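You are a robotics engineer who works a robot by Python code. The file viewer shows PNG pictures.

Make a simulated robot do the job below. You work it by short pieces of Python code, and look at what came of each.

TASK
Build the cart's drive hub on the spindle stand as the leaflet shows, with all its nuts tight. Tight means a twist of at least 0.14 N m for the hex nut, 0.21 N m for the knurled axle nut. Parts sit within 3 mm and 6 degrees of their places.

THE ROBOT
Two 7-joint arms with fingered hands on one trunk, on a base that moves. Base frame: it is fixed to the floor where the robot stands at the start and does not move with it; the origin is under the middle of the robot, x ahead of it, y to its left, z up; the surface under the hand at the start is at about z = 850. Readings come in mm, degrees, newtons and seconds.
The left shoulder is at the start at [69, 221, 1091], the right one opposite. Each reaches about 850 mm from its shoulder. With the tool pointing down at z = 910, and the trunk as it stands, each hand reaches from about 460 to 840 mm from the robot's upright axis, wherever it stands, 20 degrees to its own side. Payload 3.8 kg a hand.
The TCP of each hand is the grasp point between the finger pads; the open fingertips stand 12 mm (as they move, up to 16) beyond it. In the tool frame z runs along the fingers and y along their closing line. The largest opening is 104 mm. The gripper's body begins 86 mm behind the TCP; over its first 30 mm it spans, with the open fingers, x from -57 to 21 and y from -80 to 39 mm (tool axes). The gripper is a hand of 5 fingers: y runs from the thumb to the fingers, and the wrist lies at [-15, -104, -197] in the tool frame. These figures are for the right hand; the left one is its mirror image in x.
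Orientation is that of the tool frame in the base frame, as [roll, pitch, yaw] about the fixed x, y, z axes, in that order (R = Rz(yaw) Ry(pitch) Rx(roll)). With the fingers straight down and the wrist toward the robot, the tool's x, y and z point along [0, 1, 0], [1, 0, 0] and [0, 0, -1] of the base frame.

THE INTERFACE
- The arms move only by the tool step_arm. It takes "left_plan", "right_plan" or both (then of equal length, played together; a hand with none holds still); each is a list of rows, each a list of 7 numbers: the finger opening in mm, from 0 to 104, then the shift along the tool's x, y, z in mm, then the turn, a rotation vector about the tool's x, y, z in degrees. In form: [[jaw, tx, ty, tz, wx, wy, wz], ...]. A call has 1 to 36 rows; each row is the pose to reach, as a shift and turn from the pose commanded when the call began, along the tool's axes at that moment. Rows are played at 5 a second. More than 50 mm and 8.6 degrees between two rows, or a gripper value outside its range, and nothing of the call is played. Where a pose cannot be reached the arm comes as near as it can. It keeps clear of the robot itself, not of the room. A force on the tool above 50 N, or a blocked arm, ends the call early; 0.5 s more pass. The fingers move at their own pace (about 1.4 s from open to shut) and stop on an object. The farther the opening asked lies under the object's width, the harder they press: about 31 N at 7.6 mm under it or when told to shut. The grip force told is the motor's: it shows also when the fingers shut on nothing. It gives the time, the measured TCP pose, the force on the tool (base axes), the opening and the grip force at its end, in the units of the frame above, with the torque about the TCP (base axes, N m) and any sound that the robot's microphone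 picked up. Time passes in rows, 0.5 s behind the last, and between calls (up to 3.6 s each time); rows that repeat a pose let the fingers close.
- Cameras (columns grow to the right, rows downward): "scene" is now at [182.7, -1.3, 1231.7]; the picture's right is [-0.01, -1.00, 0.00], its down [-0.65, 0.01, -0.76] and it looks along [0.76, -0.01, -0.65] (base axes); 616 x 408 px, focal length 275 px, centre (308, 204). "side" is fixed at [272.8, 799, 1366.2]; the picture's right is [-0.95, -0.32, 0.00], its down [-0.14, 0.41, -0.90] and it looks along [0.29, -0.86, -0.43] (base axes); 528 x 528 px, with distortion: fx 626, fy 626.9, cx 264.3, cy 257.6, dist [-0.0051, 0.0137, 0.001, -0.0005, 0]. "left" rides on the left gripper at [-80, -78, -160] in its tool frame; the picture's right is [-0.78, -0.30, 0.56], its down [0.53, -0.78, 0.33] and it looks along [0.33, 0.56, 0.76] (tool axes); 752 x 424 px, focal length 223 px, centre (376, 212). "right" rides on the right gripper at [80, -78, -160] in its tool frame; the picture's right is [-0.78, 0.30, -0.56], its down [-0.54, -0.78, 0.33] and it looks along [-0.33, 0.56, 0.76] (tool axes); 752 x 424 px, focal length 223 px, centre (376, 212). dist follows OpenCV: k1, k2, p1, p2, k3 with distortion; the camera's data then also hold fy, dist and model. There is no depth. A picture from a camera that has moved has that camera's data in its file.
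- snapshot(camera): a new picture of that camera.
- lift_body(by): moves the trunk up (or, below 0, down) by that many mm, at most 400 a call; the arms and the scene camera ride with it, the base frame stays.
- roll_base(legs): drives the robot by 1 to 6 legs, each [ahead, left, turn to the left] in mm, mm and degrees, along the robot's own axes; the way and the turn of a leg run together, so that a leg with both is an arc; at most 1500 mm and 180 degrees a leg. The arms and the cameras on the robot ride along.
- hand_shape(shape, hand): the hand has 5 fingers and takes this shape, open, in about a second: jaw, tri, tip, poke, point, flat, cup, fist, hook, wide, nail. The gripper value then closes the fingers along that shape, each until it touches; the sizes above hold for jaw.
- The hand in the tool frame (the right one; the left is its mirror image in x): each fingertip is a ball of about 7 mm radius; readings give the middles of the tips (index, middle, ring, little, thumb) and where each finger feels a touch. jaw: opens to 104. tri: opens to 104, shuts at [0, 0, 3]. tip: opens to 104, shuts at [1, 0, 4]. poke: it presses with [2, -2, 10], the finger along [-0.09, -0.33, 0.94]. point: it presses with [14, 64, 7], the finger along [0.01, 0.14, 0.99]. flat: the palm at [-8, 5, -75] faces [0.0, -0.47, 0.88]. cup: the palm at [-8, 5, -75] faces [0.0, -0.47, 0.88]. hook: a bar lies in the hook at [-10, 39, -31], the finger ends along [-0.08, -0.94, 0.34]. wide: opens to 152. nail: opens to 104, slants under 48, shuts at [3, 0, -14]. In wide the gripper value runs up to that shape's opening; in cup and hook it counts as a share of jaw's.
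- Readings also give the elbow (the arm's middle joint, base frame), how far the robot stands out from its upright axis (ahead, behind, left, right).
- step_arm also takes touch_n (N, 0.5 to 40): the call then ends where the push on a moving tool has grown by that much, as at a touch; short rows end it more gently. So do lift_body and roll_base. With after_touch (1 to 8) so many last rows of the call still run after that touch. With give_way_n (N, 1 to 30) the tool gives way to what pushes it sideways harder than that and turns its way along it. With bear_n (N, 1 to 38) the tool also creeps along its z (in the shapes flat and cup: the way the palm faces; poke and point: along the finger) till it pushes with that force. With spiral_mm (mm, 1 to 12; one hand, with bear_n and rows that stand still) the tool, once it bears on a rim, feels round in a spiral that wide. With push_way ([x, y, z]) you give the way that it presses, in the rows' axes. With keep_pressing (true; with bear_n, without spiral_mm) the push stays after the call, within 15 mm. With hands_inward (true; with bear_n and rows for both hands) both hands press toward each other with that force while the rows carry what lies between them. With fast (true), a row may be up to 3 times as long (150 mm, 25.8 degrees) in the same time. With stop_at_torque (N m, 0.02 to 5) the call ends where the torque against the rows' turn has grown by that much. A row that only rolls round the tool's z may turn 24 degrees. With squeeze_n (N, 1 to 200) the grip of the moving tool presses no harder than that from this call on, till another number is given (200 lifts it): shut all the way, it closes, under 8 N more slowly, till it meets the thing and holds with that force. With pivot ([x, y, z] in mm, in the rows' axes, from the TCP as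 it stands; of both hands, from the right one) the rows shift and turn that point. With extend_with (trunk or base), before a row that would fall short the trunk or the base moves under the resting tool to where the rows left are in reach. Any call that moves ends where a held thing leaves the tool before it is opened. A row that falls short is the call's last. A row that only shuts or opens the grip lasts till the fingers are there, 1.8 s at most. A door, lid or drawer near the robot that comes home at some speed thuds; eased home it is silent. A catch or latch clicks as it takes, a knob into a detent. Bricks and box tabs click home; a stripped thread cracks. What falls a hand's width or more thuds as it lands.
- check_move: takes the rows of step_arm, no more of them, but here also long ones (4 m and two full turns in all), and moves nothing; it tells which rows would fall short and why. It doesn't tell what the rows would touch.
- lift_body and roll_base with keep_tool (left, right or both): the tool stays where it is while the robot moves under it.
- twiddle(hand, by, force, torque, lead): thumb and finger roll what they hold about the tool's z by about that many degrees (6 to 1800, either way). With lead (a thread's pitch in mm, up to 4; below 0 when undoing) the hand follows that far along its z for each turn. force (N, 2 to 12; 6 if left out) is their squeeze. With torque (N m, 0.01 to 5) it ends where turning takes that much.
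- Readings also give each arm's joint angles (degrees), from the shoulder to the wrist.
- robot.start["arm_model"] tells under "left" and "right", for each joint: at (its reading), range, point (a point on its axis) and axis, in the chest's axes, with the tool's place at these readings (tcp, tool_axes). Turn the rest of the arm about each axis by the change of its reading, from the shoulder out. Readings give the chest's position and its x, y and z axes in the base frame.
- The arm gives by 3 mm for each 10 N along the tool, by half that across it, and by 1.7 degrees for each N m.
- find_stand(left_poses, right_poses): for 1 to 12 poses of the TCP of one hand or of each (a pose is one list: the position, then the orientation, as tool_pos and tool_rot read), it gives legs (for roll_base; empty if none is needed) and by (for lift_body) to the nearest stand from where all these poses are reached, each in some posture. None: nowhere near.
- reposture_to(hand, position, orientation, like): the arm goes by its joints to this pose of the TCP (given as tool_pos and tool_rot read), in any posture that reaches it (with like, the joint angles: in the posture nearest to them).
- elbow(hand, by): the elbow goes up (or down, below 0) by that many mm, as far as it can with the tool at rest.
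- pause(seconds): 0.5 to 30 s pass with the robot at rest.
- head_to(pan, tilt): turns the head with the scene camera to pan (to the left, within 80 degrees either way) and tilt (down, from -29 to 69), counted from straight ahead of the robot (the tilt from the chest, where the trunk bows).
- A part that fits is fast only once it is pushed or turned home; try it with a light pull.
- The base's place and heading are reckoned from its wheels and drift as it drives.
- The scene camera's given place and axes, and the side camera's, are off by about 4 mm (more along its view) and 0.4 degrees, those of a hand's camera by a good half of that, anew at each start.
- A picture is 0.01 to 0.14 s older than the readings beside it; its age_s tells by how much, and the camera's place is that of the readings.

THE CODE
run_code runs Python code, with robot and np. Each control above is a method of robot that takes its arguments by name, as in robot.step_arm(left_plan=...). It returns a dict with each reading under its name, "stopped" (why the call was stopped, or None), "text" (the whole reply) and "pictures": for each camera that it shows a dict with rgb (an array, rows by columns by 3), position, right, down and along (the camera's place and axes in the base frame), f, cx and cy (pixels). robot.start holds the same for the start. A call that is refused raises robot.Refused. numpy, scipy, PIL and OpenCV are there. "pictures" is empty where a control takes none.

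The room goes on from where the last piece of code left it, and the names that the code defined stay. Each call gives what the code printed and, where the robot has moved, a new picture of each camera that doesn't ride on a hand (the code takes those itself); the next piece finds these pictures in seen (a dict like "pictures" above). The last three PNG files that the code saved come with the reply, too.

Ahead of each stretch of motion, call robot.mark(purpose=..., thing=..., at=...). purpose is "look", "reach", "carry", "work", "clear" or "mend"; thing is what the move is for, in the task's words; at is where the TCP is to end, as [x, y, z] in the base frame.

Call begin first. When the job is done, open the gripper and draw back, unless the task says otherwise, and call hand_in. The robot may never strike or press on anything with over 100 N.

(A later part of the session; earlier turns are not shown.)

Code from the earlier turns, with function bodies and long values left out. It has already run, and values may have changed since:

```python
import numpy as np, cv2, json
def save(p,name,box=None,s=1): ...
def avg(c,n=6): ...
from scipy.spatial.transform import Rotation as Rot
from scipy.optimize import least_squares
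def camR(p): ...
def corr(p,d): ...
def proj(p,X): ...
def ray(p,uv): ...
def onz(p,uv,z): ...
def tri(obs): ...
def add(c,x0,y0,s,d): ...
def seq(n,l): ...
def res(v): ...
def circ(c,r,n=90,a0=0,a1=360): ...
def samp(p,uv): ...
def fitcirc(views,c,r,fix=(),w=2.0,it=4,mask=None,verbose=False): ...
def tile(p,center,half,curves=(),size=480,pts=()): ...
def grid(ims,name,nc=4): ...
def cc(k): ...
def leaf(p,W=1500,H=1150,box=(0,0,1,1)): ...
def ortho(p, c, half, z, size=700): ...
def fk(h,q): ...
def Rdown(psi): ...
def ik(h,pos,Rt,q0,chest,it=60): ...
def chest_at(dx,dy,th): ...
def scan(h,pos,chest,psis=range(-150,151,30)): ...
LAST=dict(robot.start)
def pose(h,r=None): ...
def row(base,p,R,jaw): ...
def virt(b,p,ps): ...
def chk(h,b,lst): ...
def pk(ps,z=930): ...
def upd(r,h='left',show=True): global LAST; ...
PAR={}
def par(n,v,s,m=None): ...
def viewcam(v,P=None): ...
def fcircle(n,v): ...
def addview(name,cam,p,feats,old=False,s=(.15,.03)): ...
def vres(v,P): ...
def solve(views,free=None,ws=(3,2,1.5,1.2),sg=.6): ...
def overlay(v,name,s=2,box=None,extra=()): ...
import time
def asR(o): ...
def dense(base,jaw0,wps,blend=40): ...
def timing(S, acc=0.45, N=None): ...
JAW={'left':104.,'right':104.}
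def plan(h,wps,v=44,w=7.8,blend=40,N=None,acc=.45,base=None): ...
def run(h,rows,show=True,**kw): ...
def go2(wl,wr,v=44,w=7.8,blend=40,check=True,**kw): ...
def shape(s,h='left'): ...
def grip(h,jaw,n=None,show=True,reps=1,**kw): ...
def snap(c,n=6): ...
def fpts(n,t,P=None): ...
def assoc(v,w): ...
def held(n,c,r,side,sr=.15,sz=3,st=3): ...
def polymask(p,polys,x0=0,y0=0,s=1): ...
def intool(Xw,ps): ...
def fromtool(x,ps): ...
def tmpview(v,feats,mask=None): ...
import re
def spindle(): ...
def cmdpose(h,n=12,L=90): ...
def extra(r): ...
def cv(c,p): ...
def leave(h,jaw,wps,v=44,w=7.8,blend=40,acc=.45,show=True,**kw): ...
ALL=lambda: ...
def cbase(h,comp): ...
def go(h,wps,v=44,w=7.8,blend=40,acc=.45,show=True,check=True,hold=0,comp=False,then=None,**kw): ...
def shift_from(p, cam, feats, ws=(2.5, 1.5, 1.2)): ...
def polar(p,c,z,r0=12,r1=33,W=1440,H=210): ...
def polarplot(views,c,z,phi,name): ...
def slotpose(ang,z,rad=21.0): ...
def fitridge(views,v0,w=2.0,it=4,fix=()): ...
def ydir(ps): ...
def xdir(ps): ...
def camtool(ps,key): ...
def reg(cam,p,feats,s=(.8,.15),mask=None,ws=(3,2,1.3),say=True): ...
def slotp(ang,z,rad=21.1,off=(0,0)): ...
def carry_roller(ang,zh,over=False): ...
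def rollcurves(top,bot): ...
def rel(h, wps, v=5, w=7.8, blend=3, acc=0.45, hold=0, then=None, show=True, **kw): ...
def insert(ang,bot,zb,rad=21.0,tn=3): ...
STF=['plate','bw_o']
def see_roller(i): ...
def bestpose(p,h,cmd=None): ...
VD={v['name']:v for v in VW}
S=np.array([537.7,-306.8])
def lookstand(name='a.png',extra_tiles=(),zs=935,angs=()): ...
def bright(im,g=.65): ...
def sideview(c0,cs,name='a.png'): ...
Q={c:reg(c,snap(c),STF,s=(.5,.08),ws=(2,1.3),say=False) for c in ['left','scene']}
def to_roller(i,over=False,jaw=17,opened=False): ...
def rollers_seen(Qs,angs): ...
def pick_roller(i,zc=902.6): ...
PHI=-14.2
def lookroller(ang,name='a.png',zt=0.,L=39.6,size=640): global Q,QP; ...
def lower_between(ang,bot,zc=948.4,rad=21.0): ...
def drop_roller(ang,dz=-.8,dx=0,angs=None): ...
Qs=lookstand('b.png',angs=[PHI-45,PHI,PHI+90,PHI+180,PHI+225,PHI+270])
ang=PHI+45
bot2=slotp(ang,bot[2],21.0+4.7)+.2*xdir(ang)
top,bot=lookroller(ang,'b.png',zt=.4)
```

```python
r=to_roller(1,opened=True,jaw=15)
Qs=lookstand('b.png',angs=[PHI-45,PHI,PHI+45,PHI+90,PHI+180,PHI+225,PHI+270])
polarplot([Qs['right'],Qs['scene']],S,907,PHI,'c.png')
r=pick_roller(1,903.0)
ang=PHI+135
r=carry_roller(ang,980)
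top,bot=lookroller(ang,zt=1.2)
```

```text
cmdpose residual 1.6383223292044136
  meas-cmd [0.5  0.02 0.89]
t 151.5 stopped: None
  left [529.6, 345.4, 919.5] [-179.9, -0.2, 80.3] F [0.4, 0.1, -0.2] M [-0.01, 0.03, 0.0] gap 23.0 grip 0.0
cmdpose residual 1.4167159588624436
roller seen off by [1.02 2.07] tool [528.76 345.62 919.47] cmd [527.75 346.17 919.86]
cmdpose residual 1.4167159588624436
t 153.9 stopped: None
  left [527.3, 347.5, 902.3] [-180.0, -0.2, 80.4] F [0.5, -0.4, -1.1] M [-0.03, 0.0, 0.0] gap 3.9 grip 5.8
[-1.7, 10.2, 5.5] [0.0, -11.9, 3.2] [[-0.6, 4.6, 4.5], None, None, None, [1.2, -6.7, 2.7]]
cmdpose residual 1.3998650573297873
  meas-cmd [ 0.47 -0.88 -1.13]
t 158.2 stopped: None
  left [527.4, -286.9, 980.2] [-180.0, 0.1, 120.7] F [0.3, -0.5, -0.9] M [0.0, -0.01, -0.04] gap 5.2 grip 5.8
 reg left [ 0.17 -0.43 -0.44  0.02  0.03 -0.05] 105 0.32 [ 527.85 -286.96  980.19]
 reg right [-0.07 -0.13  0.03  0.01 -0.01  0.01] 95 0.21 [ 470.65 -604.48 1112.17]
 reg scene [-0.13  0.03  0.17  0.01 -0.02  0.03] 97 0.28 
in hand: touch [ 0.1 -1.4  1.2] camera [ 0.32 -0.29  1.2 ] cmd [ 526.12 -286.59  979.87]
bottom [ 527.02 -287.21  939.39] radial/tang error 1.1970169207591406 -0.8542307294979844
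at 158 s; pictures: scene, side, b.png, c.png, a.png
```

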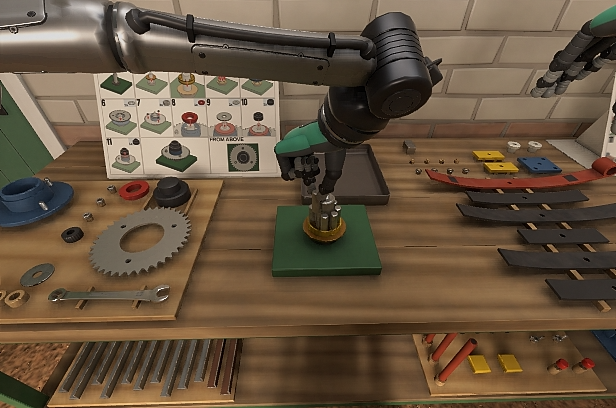

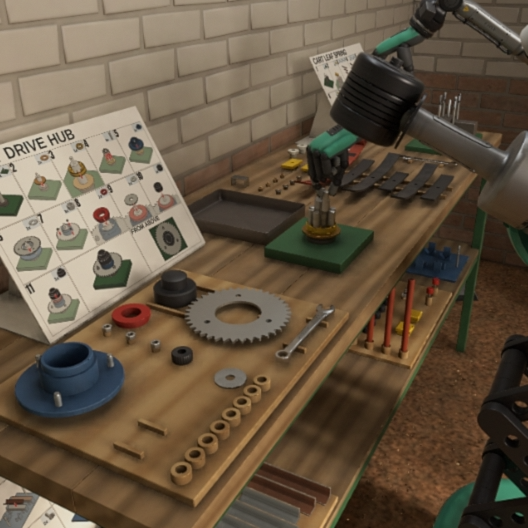

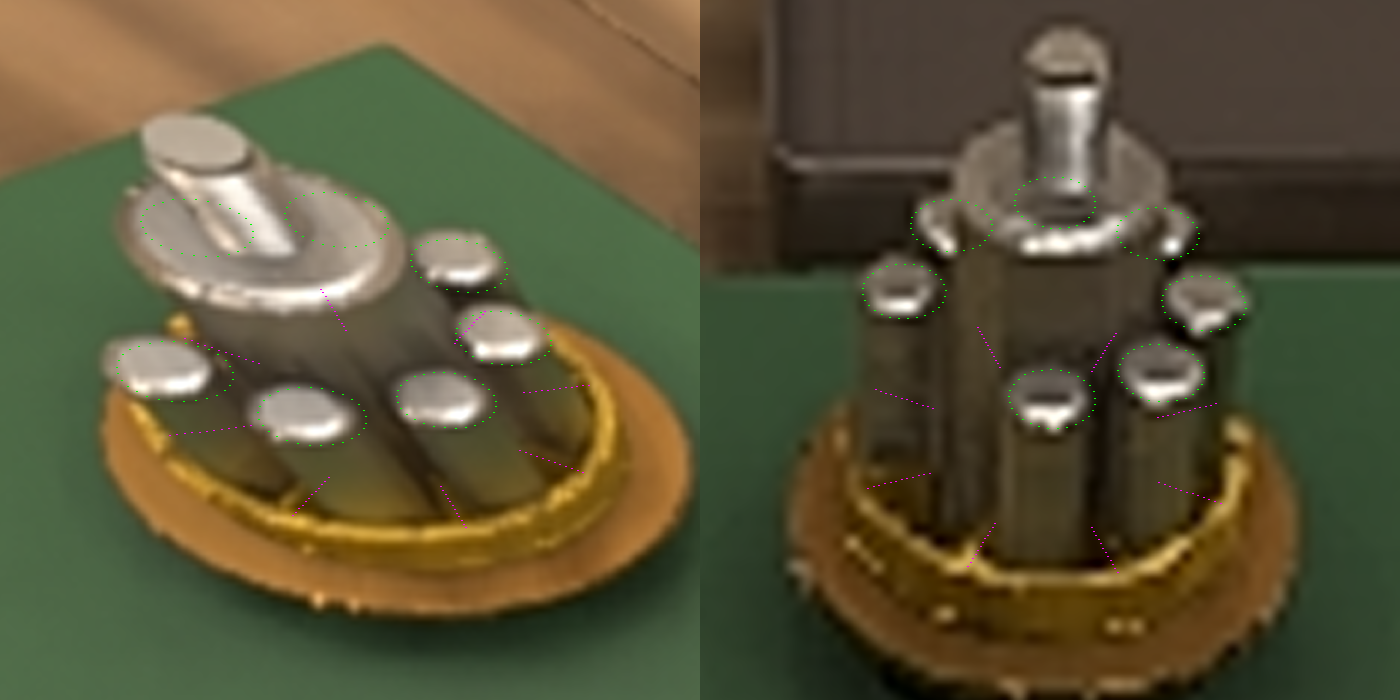

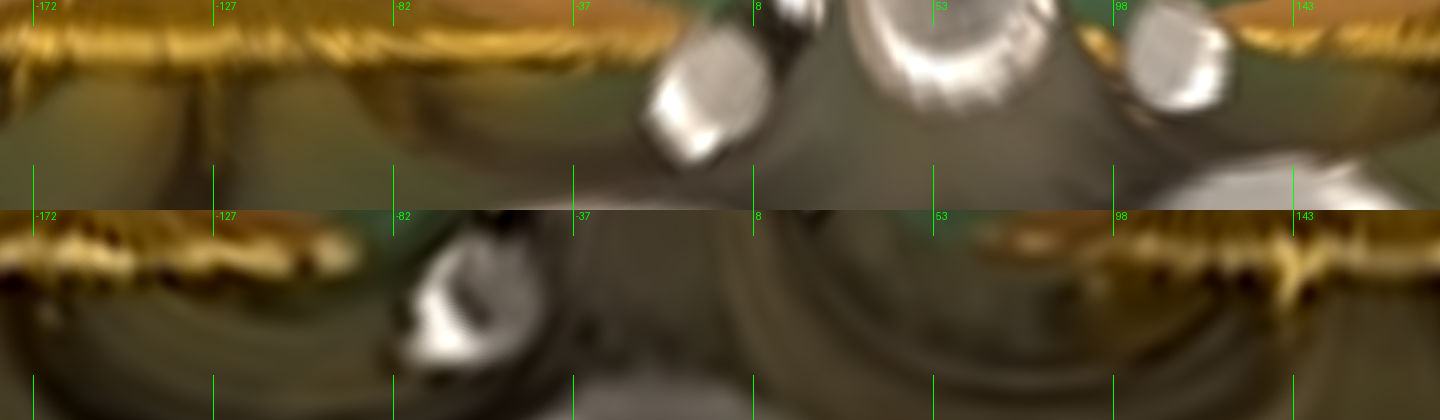

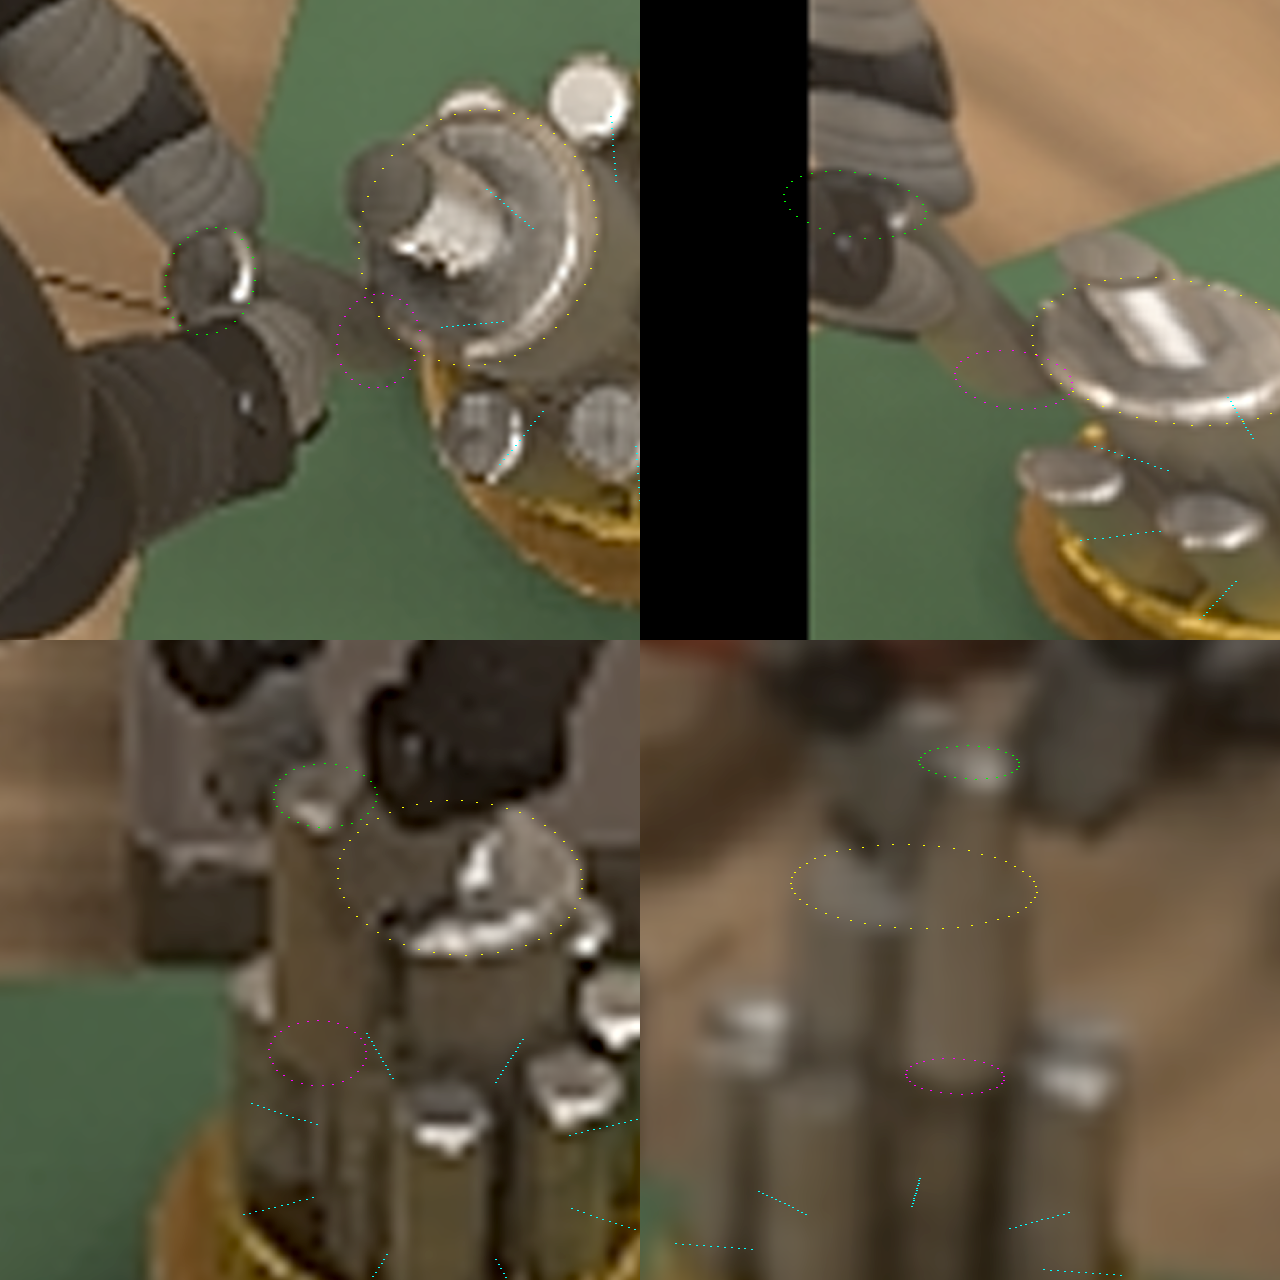

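```python
bot2=slotp(ang,0,21.0)-np.array([1.4,-1.6,0])
r=lower_between(ang,bot2,zc=948.6)
top,bot=lookroller(ang,'b.png',zt=1.0)
```

```text
t 160.4 stopped: None
  left [528.3, -289.3, 949.8] [179.9, 0.2, 120.7] F [-0.5, -0.2, 2.1] M [0.04, -0.01, 0.01] gap 5.2 grip 6.5
[-0.1, 8.4, 3.5] [-0.9, -12.9, 3.1] [[-1.1, 6.5, 6.5], None, None, None, [0.6, -6.6, 3.3]]
cmdpose residual 1.409867385237142
 reg left [-0.3  -0.09 -0.5  -0.01 -0.01 -0.02] 106 0.26 [ 527.65 -288.55  949.69]
 reg right [-0.12 -0.09  0.09 -0.    0.    0.02] 94 0.26 [ 470.36 -604.51 1112.19]
 reg scene [ 0.01  0.05  0.17 -0.    0.    0.01] 96 0.25 
in hand: touch [-0.25 -1.95  1.  ] camera [ 0.63 -0.92  1.  ] cmd [ 527.91 -288.23  948.48]
bottom [ 526.32 -289.12  909.09] radial/tang error -0.0863104331278028 0.720068245666277
at 161 s; pictures: scene, side, b.png
```

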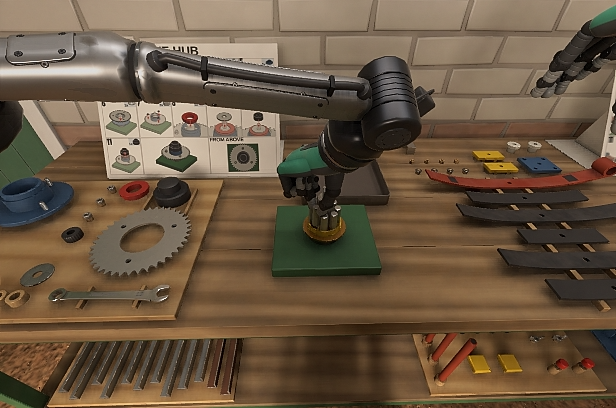

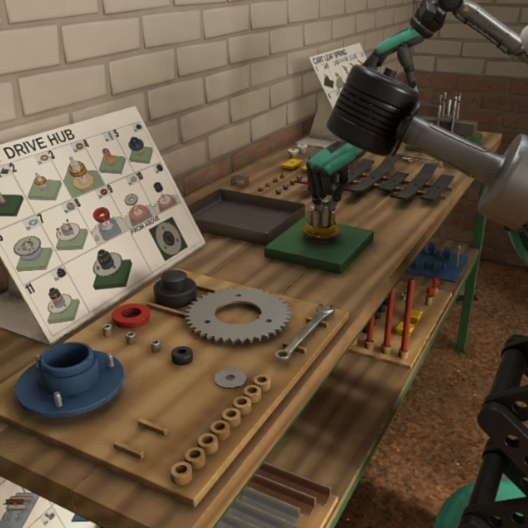

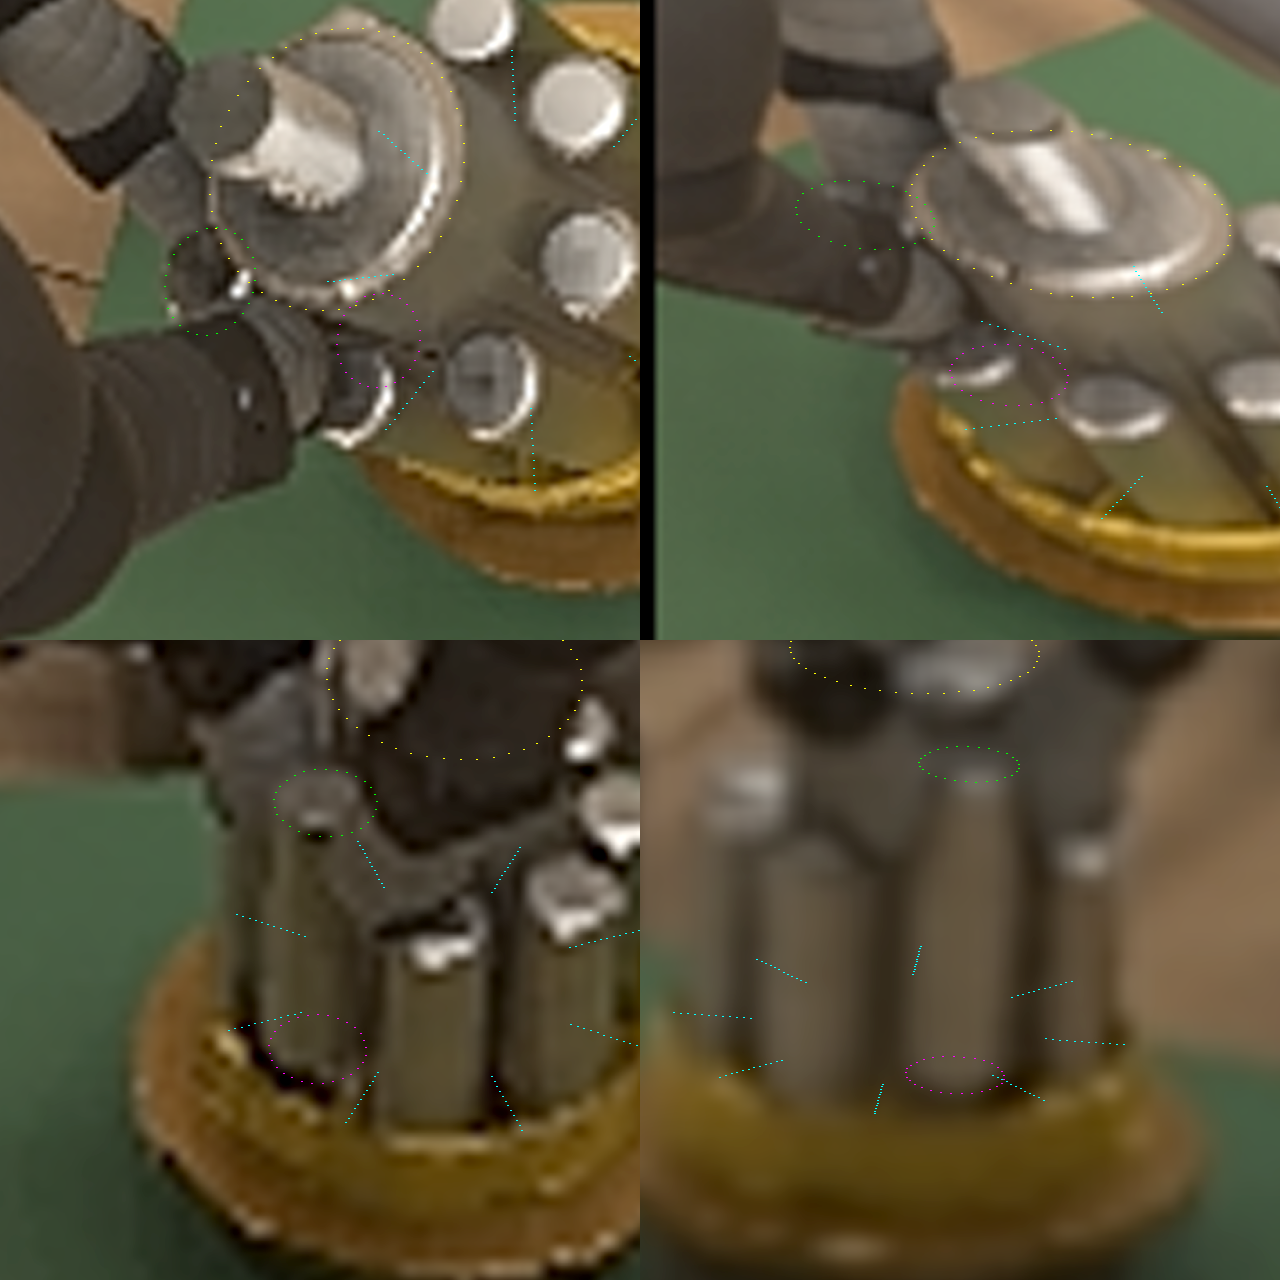

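```python
robot.mark(purpose='clear',thing='roller (let it slip into its pocket)',at=list(pose('left')[0]))
r=run('left',[[0,-.9,0,-.8,0,0,0],[0,-.9,0,-.8,0,0,0],[15,-.9,0,-.8,0,0,0]]); extra(r)
Qd={c:reg(c,snap(c),STF,s=(.5,.08),ws=(2,1.3),say=False) for c in ['left','right','scene']}; Qd['side']=viewcam(dict(name='x',cam='side',p=snap('side',6),old=True))
grid([bright(tile(q_,slotp(ang,925),38,[circ(slotp(ang,935),5.9,30)],500),.8) for q_ in Qd.values()],'a.png',2)
hub=PAR['hb_i'][:3].copy(); print(hub,PAR['fl'])
cs=[circ(hub,27.8),circ(hub,31.5),circ([*hub[:2],908],35.3),circ([*hub[:2],879.8],35.3),circ([*hub[:2],879.8],67.8),circ([*hub[:2],875],67.8)]
grid([bright(tile(viewcam(VD[n]),hub-[0,0,25],80,cs,750),.7) for n in ['l2','l7','si0','l3']],'b.png',2)
```

```text
t 162.2 stopped: None
  left [528.6, -289.8, 950.0] [-180.0, 0.1, 120.7] F [0.4, 0.1, 0.4] M [-0.03, -0.03, 0.01] gap 14.3 grip 0.0
[728.73 255.26 917.3 ] [728.26 255.35 879.77  67.8 ]
at 162 s; pictures: scene, side, a.png, b.png
```

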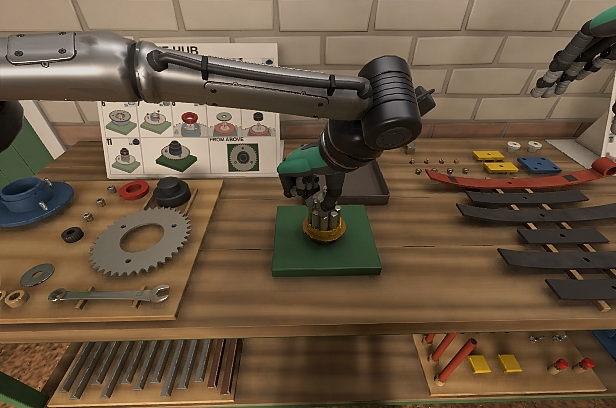

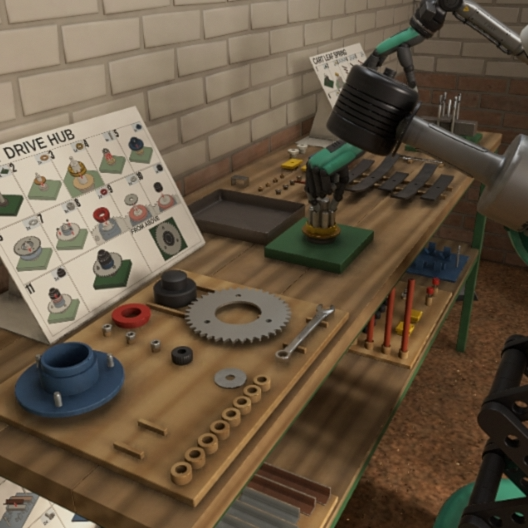

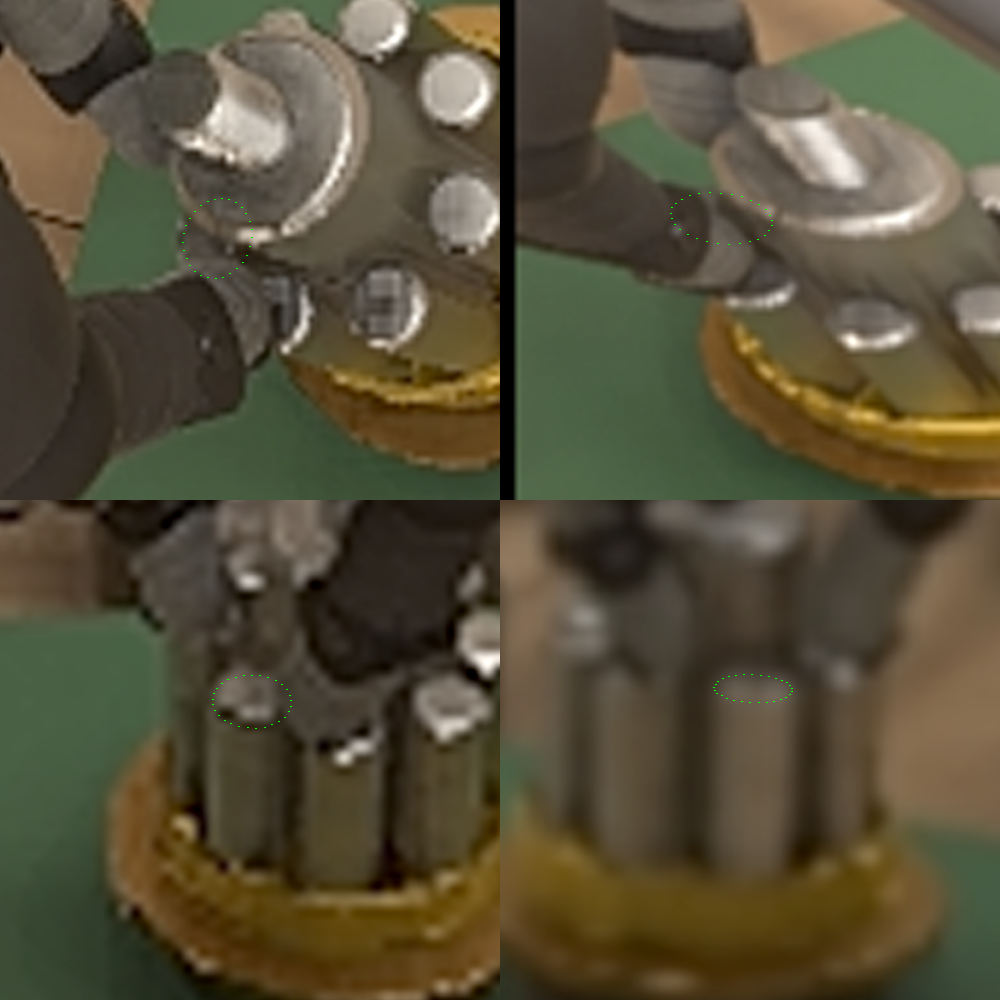

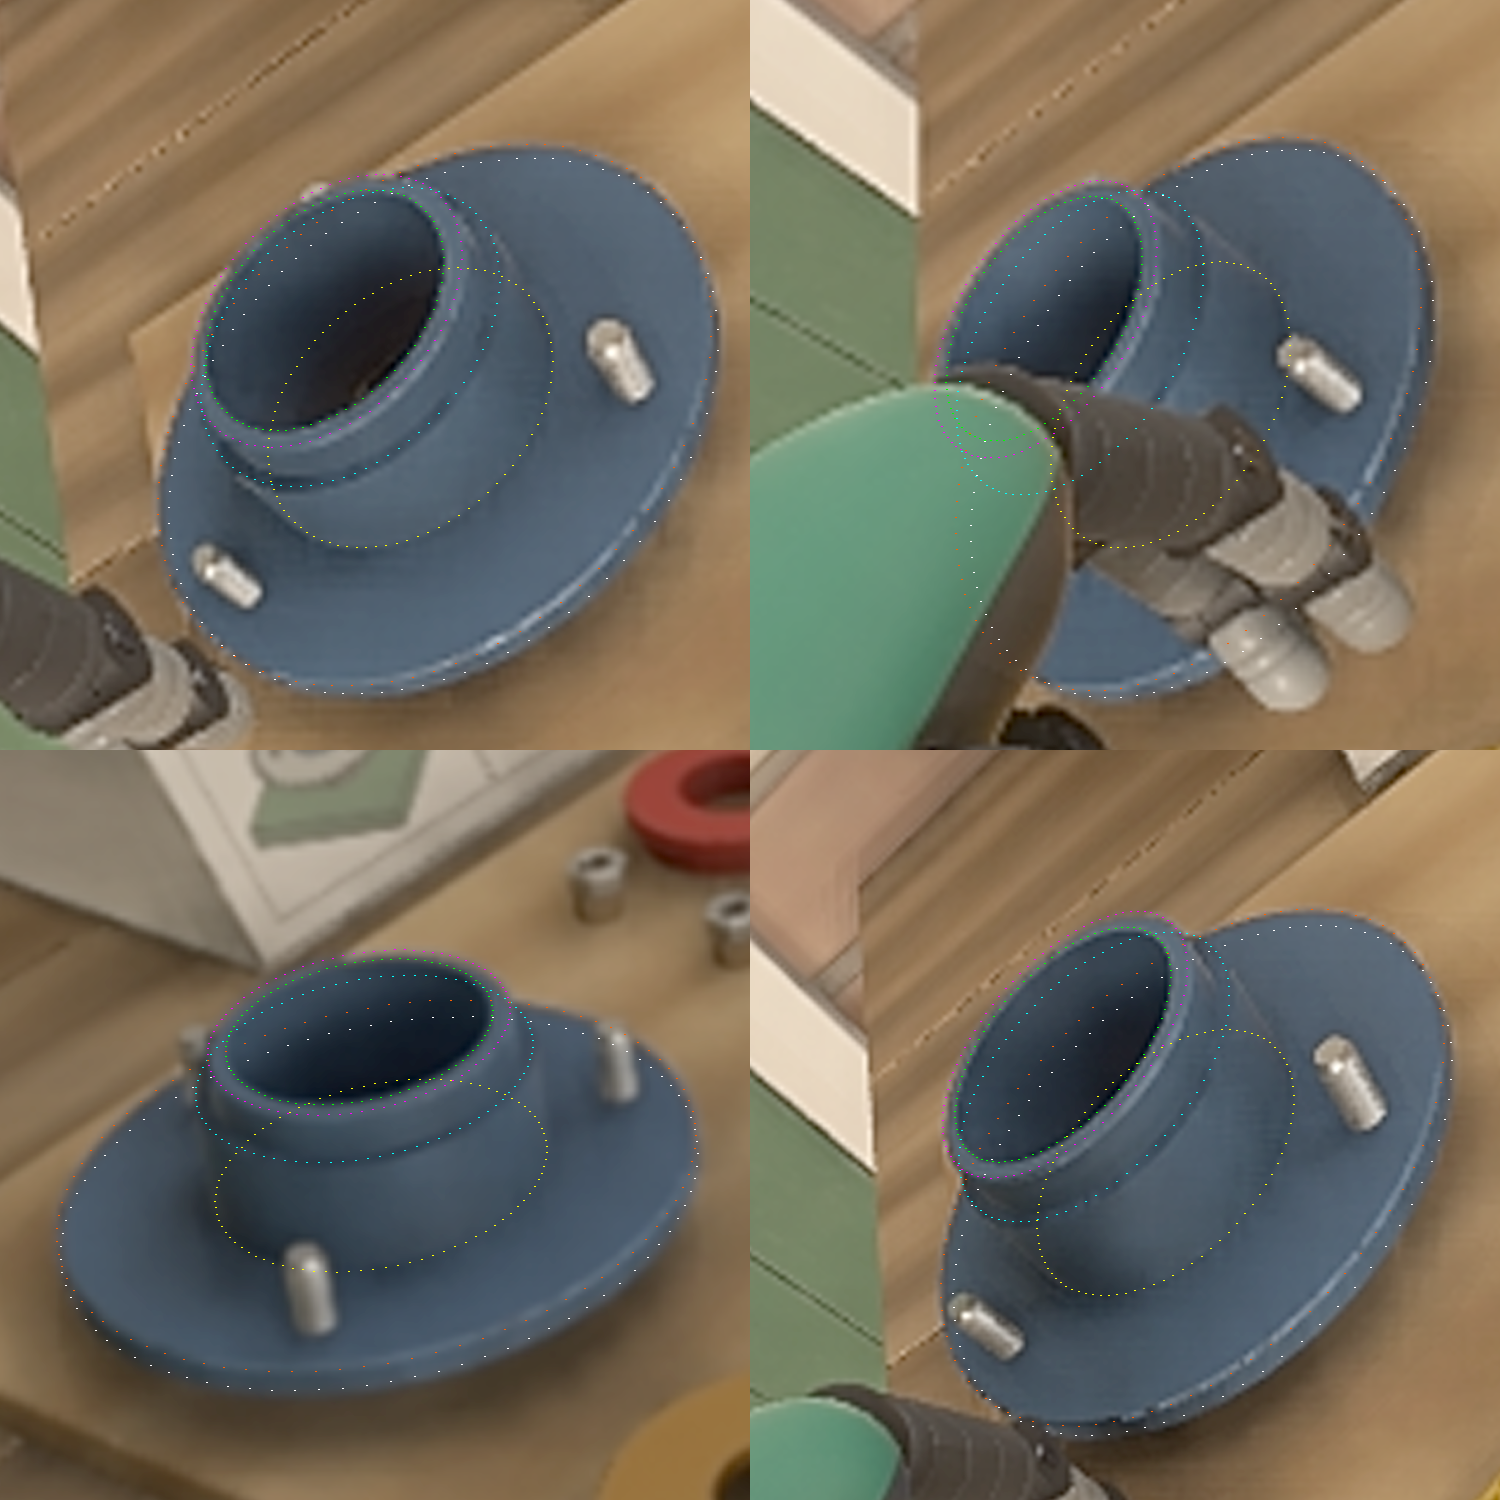

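```python
def twoposes(c,al,rr=81.,tau=20.):
    out={}
    for h,sg in (('left',1),('right',-1)):
        R=Rdown(al-90)@Rot.from_euler('y',-sg*tau,degrees=True).as_matrix()
        out[h]=(np.array(c,float)+sg*rr*ydir(al)-R[:,2]*3.5,R)
    return out
spc=np.array([*PAR['sp_i'][:2],871.5]); bl=cmdpose('left'); br=cmdpose('right')
def chk2(lst,tau=20):
    L=[];Rr=[]
    for c,al,rr in lst:
        t=twoposes(c,al,rr,tau); L.append(row(bl,*t['left'],60)); Rr.append(row(br,*t['right'],60))
    return robot.check_move(left_plan=L,right_plan=Rr)['text'].split('\nleft finger')[0]
for a0,a1 in [(110.6,50.6),(100,70),(90,90),(95,35),(120,60)]:
    print(a0,a1,chk2([(spc+[0,0,150],a0,110),(spc,a0,95),(spc,a0,76),(spc+[0,0,130],a0,76),([*S,1000],a1,76),([*S,913],a1,76),([*S,913],a1,100)]))
print(robot.check_move(left_plan=[row(bl,p,Rdown(ps),80) for p,ps in [([*S,1020],30),([728.5,255.3,1000],22),([728.5,255.3,904],22),([728.5,255.3,1000],22),([*S,1040],22),([*S,935],22)]])['text'].split('\n')[0])
```

```text
cmdpose residual 1.5537437137557717
110.6 50.6 every row is in reach
100 70 every row is in reach
90 90 every row is in reach
95 35 every row is in reach
120 60 every row is in reach
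every row is in reach
at 162 s; pictures: scene, side
```

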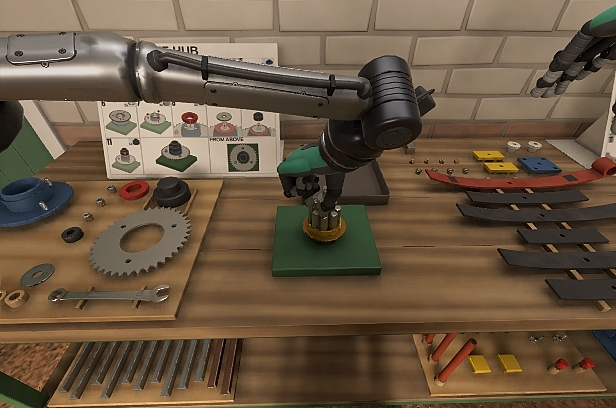

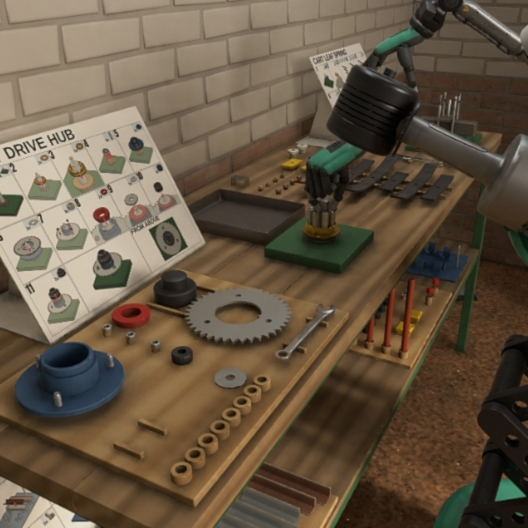

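```python
p0=pose('left')[0]; H0=np.array([728.5,255.3])
robot.mark(purpose='clear',thing='last roller, on to the hub',at=[*H0,955])
r=go('left',[(p0+[-.5,1,15],30.8,15,8),(np.r_[p0[:2]+[-2,3],1005],30.8,20,25),([600,-100,1010],28,60,80),([*H0,995],22,100,35),([*H0,950],22,104)],acc=.4)
robot.mark(purpose='reach',thing='hub',at=[*H0,904])
r=shape('tri')
Qs=lookstand('b.png',angs=[PHI+45*k for k in range(8)])
rollers_seen(Qs,[PHI+135,PHI+180,PHI+225,PHI+270,PHI+315])
b=cmdpose('left'); p=bestpose(snap('left'),'left',b); q=cv('left',p); print(p['best'][0],b[0])
f1=fitcirc([q],hub,27.8,fix=(2,3),verbose=True); f2=fitcirc([q],[*H0,879.8],67.8,fix=(2,3),verbose=True)
tile(q,hub-[0,0,20],85,[circ(f1[:3],27.8),circ(f2[:3],67.8)],900).save('a.png'); PH=p
```

```text
meas-cmd [ 0.35 -0.58  0.87]
t 166.2 stopped: None
  left [728.9, 256.6, 950.5] [180.0, -0.2, 112.1] F [0.3, 0.2, 0.7] M [-0.02, 0.01, 0.0] gap 98.2 grip 0.0
t 167.1 stopped: None
  left [728.9, 256.5, 950.5] [180.0, -0.2, 112.1] F [0.1, 0.1, -0.5] M [0.02, 0.0, 0.01] gap 93.7 grip 0.1
[[-7.6, 55.9, 4.0], [8.7, 52.9, 3.1], [24.9, -6.9, -55.4], [37.1, -8.4, -61.5], [-0.4, -59.8, 1.2]]
121: angle 122.7 radius 22.1 z 936.7
166: angle 163.3 radius 22.2 z 936.5
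211: angle 207.9 radius 22.1 z 936.9
256: angle 253.3 radius 21.3 z 936.8
301: angle 302.7 radius 21.3 z 936.3
cmdpose residual 4.464410332030255
[729.59 256.72 950.13] [730.38 256.23 950.09]
[729.27 256.13 917.3   27.8 ] 82 0.19148119054810434
[729.96 255.91 879.8   67.8 ] 66 0.21445805740879542
at 167 s; pictures: scene, side, b.png, a.png
```

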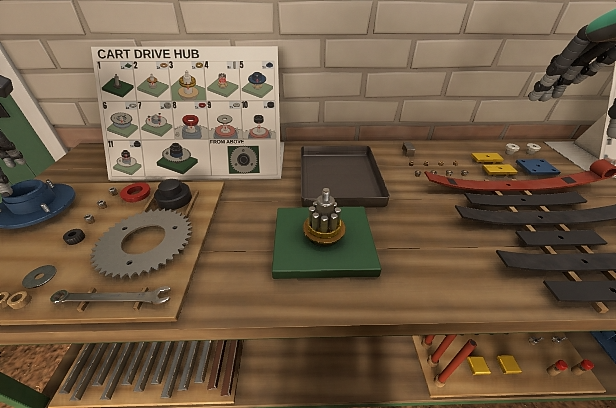

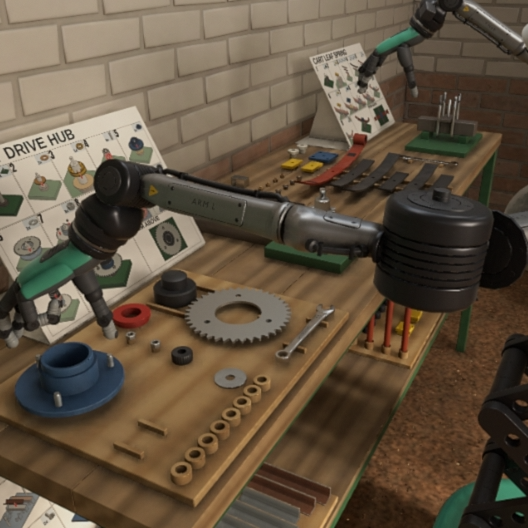

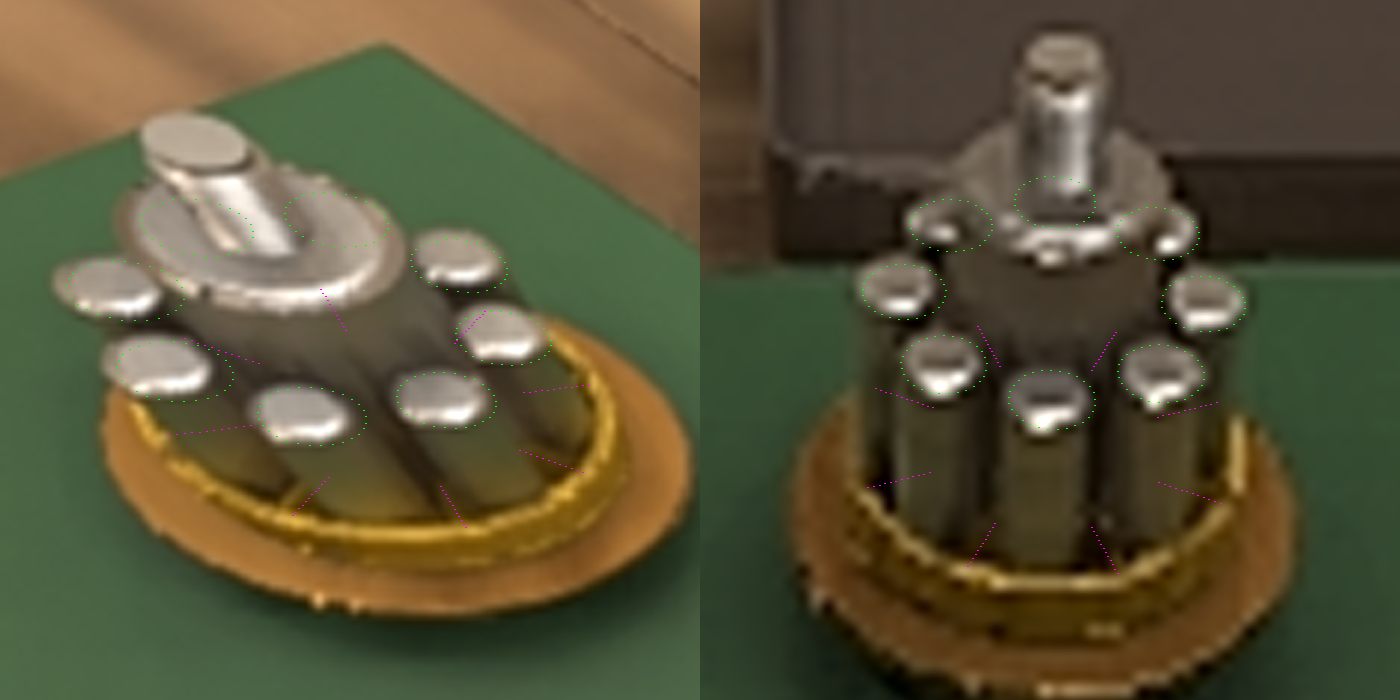

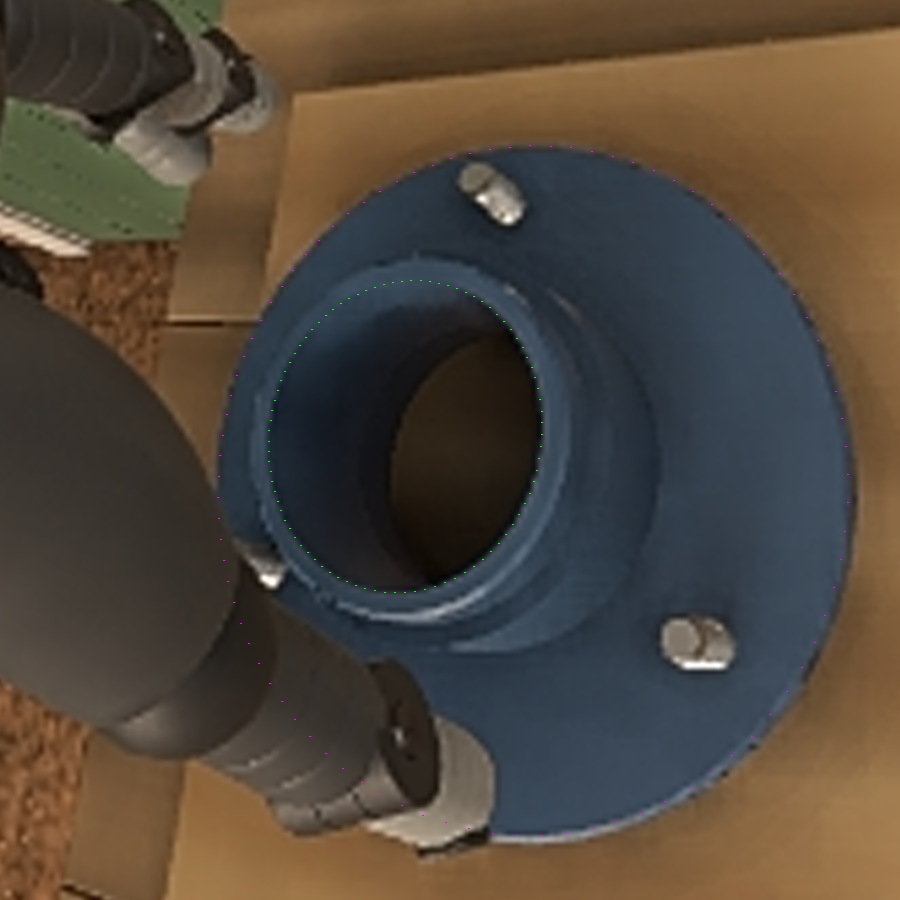

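```python
def cmdpose(h,L=90):
    rng=np.random.default_rng(1); D=[];Qr=[];B=[]
    rots=[[0,0,0]]*9+[[0,0,60],[0,0,-60],[35,0,0],[-35,0,0],[0,35,0],[0,-35,0]]
    for i,w in enumerate(rots):
        d=np.zeros(3)
        if i<9: d[i%3]=L*(1 if (i//3)%2 else -1)
        d+=rng.uniform(-.5,.5,3)
        t=robot.check_move(**{h+'_plan':[[JAW[h],*map(float,d),*w]]})['text']
        D.append(d); Qr.append(Rot.from_rotvec(np.radians(w)).as_matrix()); B.append(np.array(json.loads(re.search(r'\(base frame\): (\[\[.*?\]\])',t).group(1))))
    D=np.array(D);Qr=np.array(Qr);B=np.array(B); p0,R0=pose(h); t0=np.array(LAST[h+'_fingertips'],float)
    def f(x):
        R=R0@Rot.from_rotvec(x[3:6]/100).as_matrix(); t=x[6:].reshape(5,3)
        return np.r_[(x[:3]+(D[:,None]+np.einsum('nij,kj->nki',Qr,t))@R.T-B).ravel()/.3,(t-t0).ravel()/1.5]
    s=least_squares(f,np.r_[p0,0,0,0,t0.ravel()],loss='soft_l1'); TIPS[h]=s.x[6:].reshape(5,3)
    return s.x[:3],R0@Rot.from_rotvec(s.x[3:6]/100).as_matrix()
TIPS={}
t0=time.time(); b=cmdpose('left'); print(time.time()-t0,b[0],TIPS['left'])
p=bestpose(snap('left'),'left',b); q=cv('left',p)
f1=fitcirc([q],hub,27.8,fix=(2,3),verbose=True); H1=(f1[:2]+H0)/2
tg=np.r_[H1-.6*ydir(22)[:2],904]
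r=go('left',[(tg+[0,0,25],22,90),(tg,22,88)],v=15,blend=10)
r=grip('left',45,30)
P15=snap('left'); tile(cv('left',P15),hub-[0,0,20],85,[circ([*H1,917.3],27.8)],800).save('a.png')
```

```text
3.7825849056243896 [728.32 255.56 949.8 ] [[ -8.97  59.03   2.9 ]
 [  9.02  59.14   3.99]
 [ 25.11  -6.87 -56.12]
 [ 37.23  -7.81 -62.  ]
 [ -0.08 -59.75   0.87]]
[728.65 255.91 917.3   27.8 ] 83 0.19864254695263248
  meas-cmd [0.58 0.94 0.7 ]
t 169.0 stopped: None
  left [730.4, 255.1, 902.7] [180.0, -0.2, 112.1] F [-0.6, 0.6, -0.3] M [0.03, -0.03, 0.03] gap 88.8 grip 0.3
t 170.3 stopped: None
  left [730.1, 254.7, 902.5] [180.0, -0.1, 111.9] F [1.1, -1.4, 1.2] M [-0.02, 0.01, -0.14] gap 62.5 grip 30.5
  tips [[-8.5, 38.3, 4.1], [8.9, 39.0, 3.6], [24.9, -7.2, -60.3], [36.1, -7.4, -65.7], [0.2, -40.4, 3.0]] ['left_touch: [[-8.0, 34.5, 4.7], [9.6, 35.1, 3.9], -, -, [0.3, -36.3, 2.6]]']
at 170 s; pictures: scene, side, a.png
```

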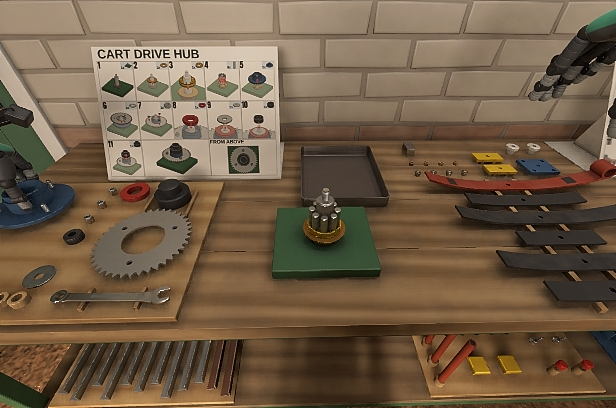

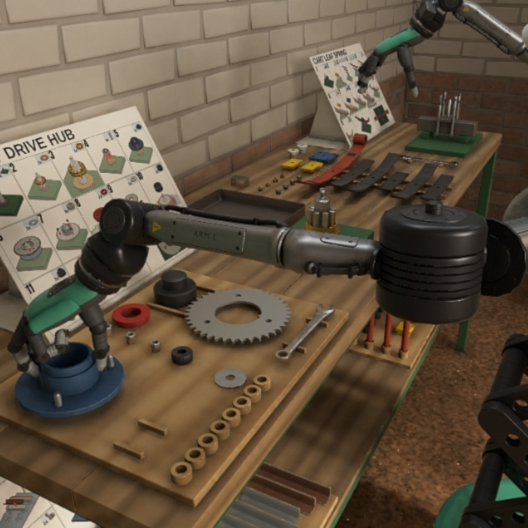

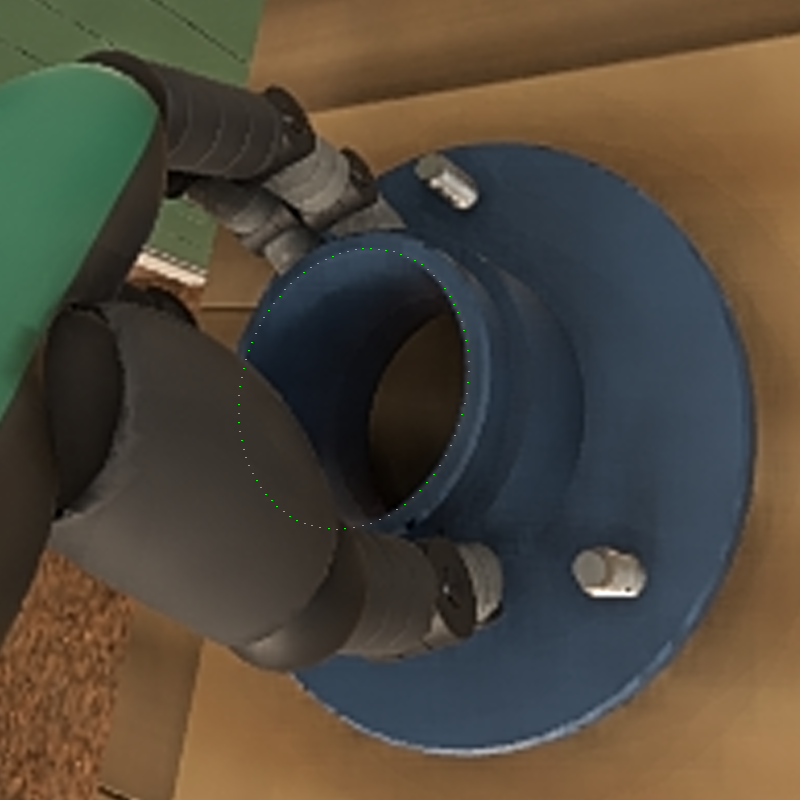

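```python
p0=pose('left')[0]; PS_H=-48
robot.mark(purpose='carry',thing='hub',at=[*S,986])
r=go('left',[([p0[0]-3,p0[1],990],20,45,50),([580,-170,1050],-32,45,70),([*S,1045],PS_H,45,18),([*S,986],PS_H,45)],acc=.3,v=40,hold=1)
print(r['left_fingertips'],r.get('left_touch'))
def look_held(feats,masks={},ws=(3,2,1.3),stf=('plate',),cams_=('left','right','scene'),h='left'):
    global Q,QP,TV
    b=cmdpose(h); QP={c:snap(c) for c in cams_}
    if 'left' in QP: QP['left']=bestpose(QP['left'],'left',b if h=='left' else None)
    if 'right' in QP: QP['right']=bestpose(QP['right'],'right',b if h=='right' else None)
    Q={c:reg(c,QP[c],stf,s=(.5,.08),ws=(2.2,1.5,1.2)) for c in QP}; print('cmd',b[0])
    return b
b=look_held([]); tp=Q['left']['tool']
c=fromtool([0.2,-.6,0],tp)
cs=lambda c:[circ(c+[0,0,14.8],27.8),circ(c+[0,0,-22.7],67.8,140),circ(c+[0,0,-22.7],35.3),circ(c+[0,0,-40],35.3)]
grid([bright(tile(Q[k],c-[0,0,25],85,cs(c),640),.7) for k in Q],'a.png')
```

```text
meas-cmd [ 1.91 -0.75 -1.66]
t 175.9 stopped: None
  left [537.1, -306.8, 986.0] [180.0, 0.0, 41.9] F [-0.1, -0.1, -11.1] M [-0.02, -0.01, -0.01] gap 57.8 grip 29.8
[[-8.5, 38.3, 4.1], [8.9, 39.0, 3.6], [24.5, -4.2, -66.3], [36.4, -4.7, -71.0], [0.2, -40.4, 3.0]] [[-7.5, 34.5, 4.0], [8.9, 35.2, 4.2], None, None, [0.1, -36.1, 3.1]]
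 reg left [ 0.01 -0.35 -0.04  0.04  0.   -0.02] 50 0.37 [ 537.16 -306.9   985.81]
 reg right [-0.05 -0.09 -0.13  0.01 -0.02  0.03] 48 0.2 [ 471.75 -605.08 1111.19]
 reg scene [ 0.06 -0.08  0.14  0.02  0.02  0.02] 62 0.21 
cmd [ 537.62 -306.99  986.1 ]
at 176 s; pictures: scene, side, a.png
```

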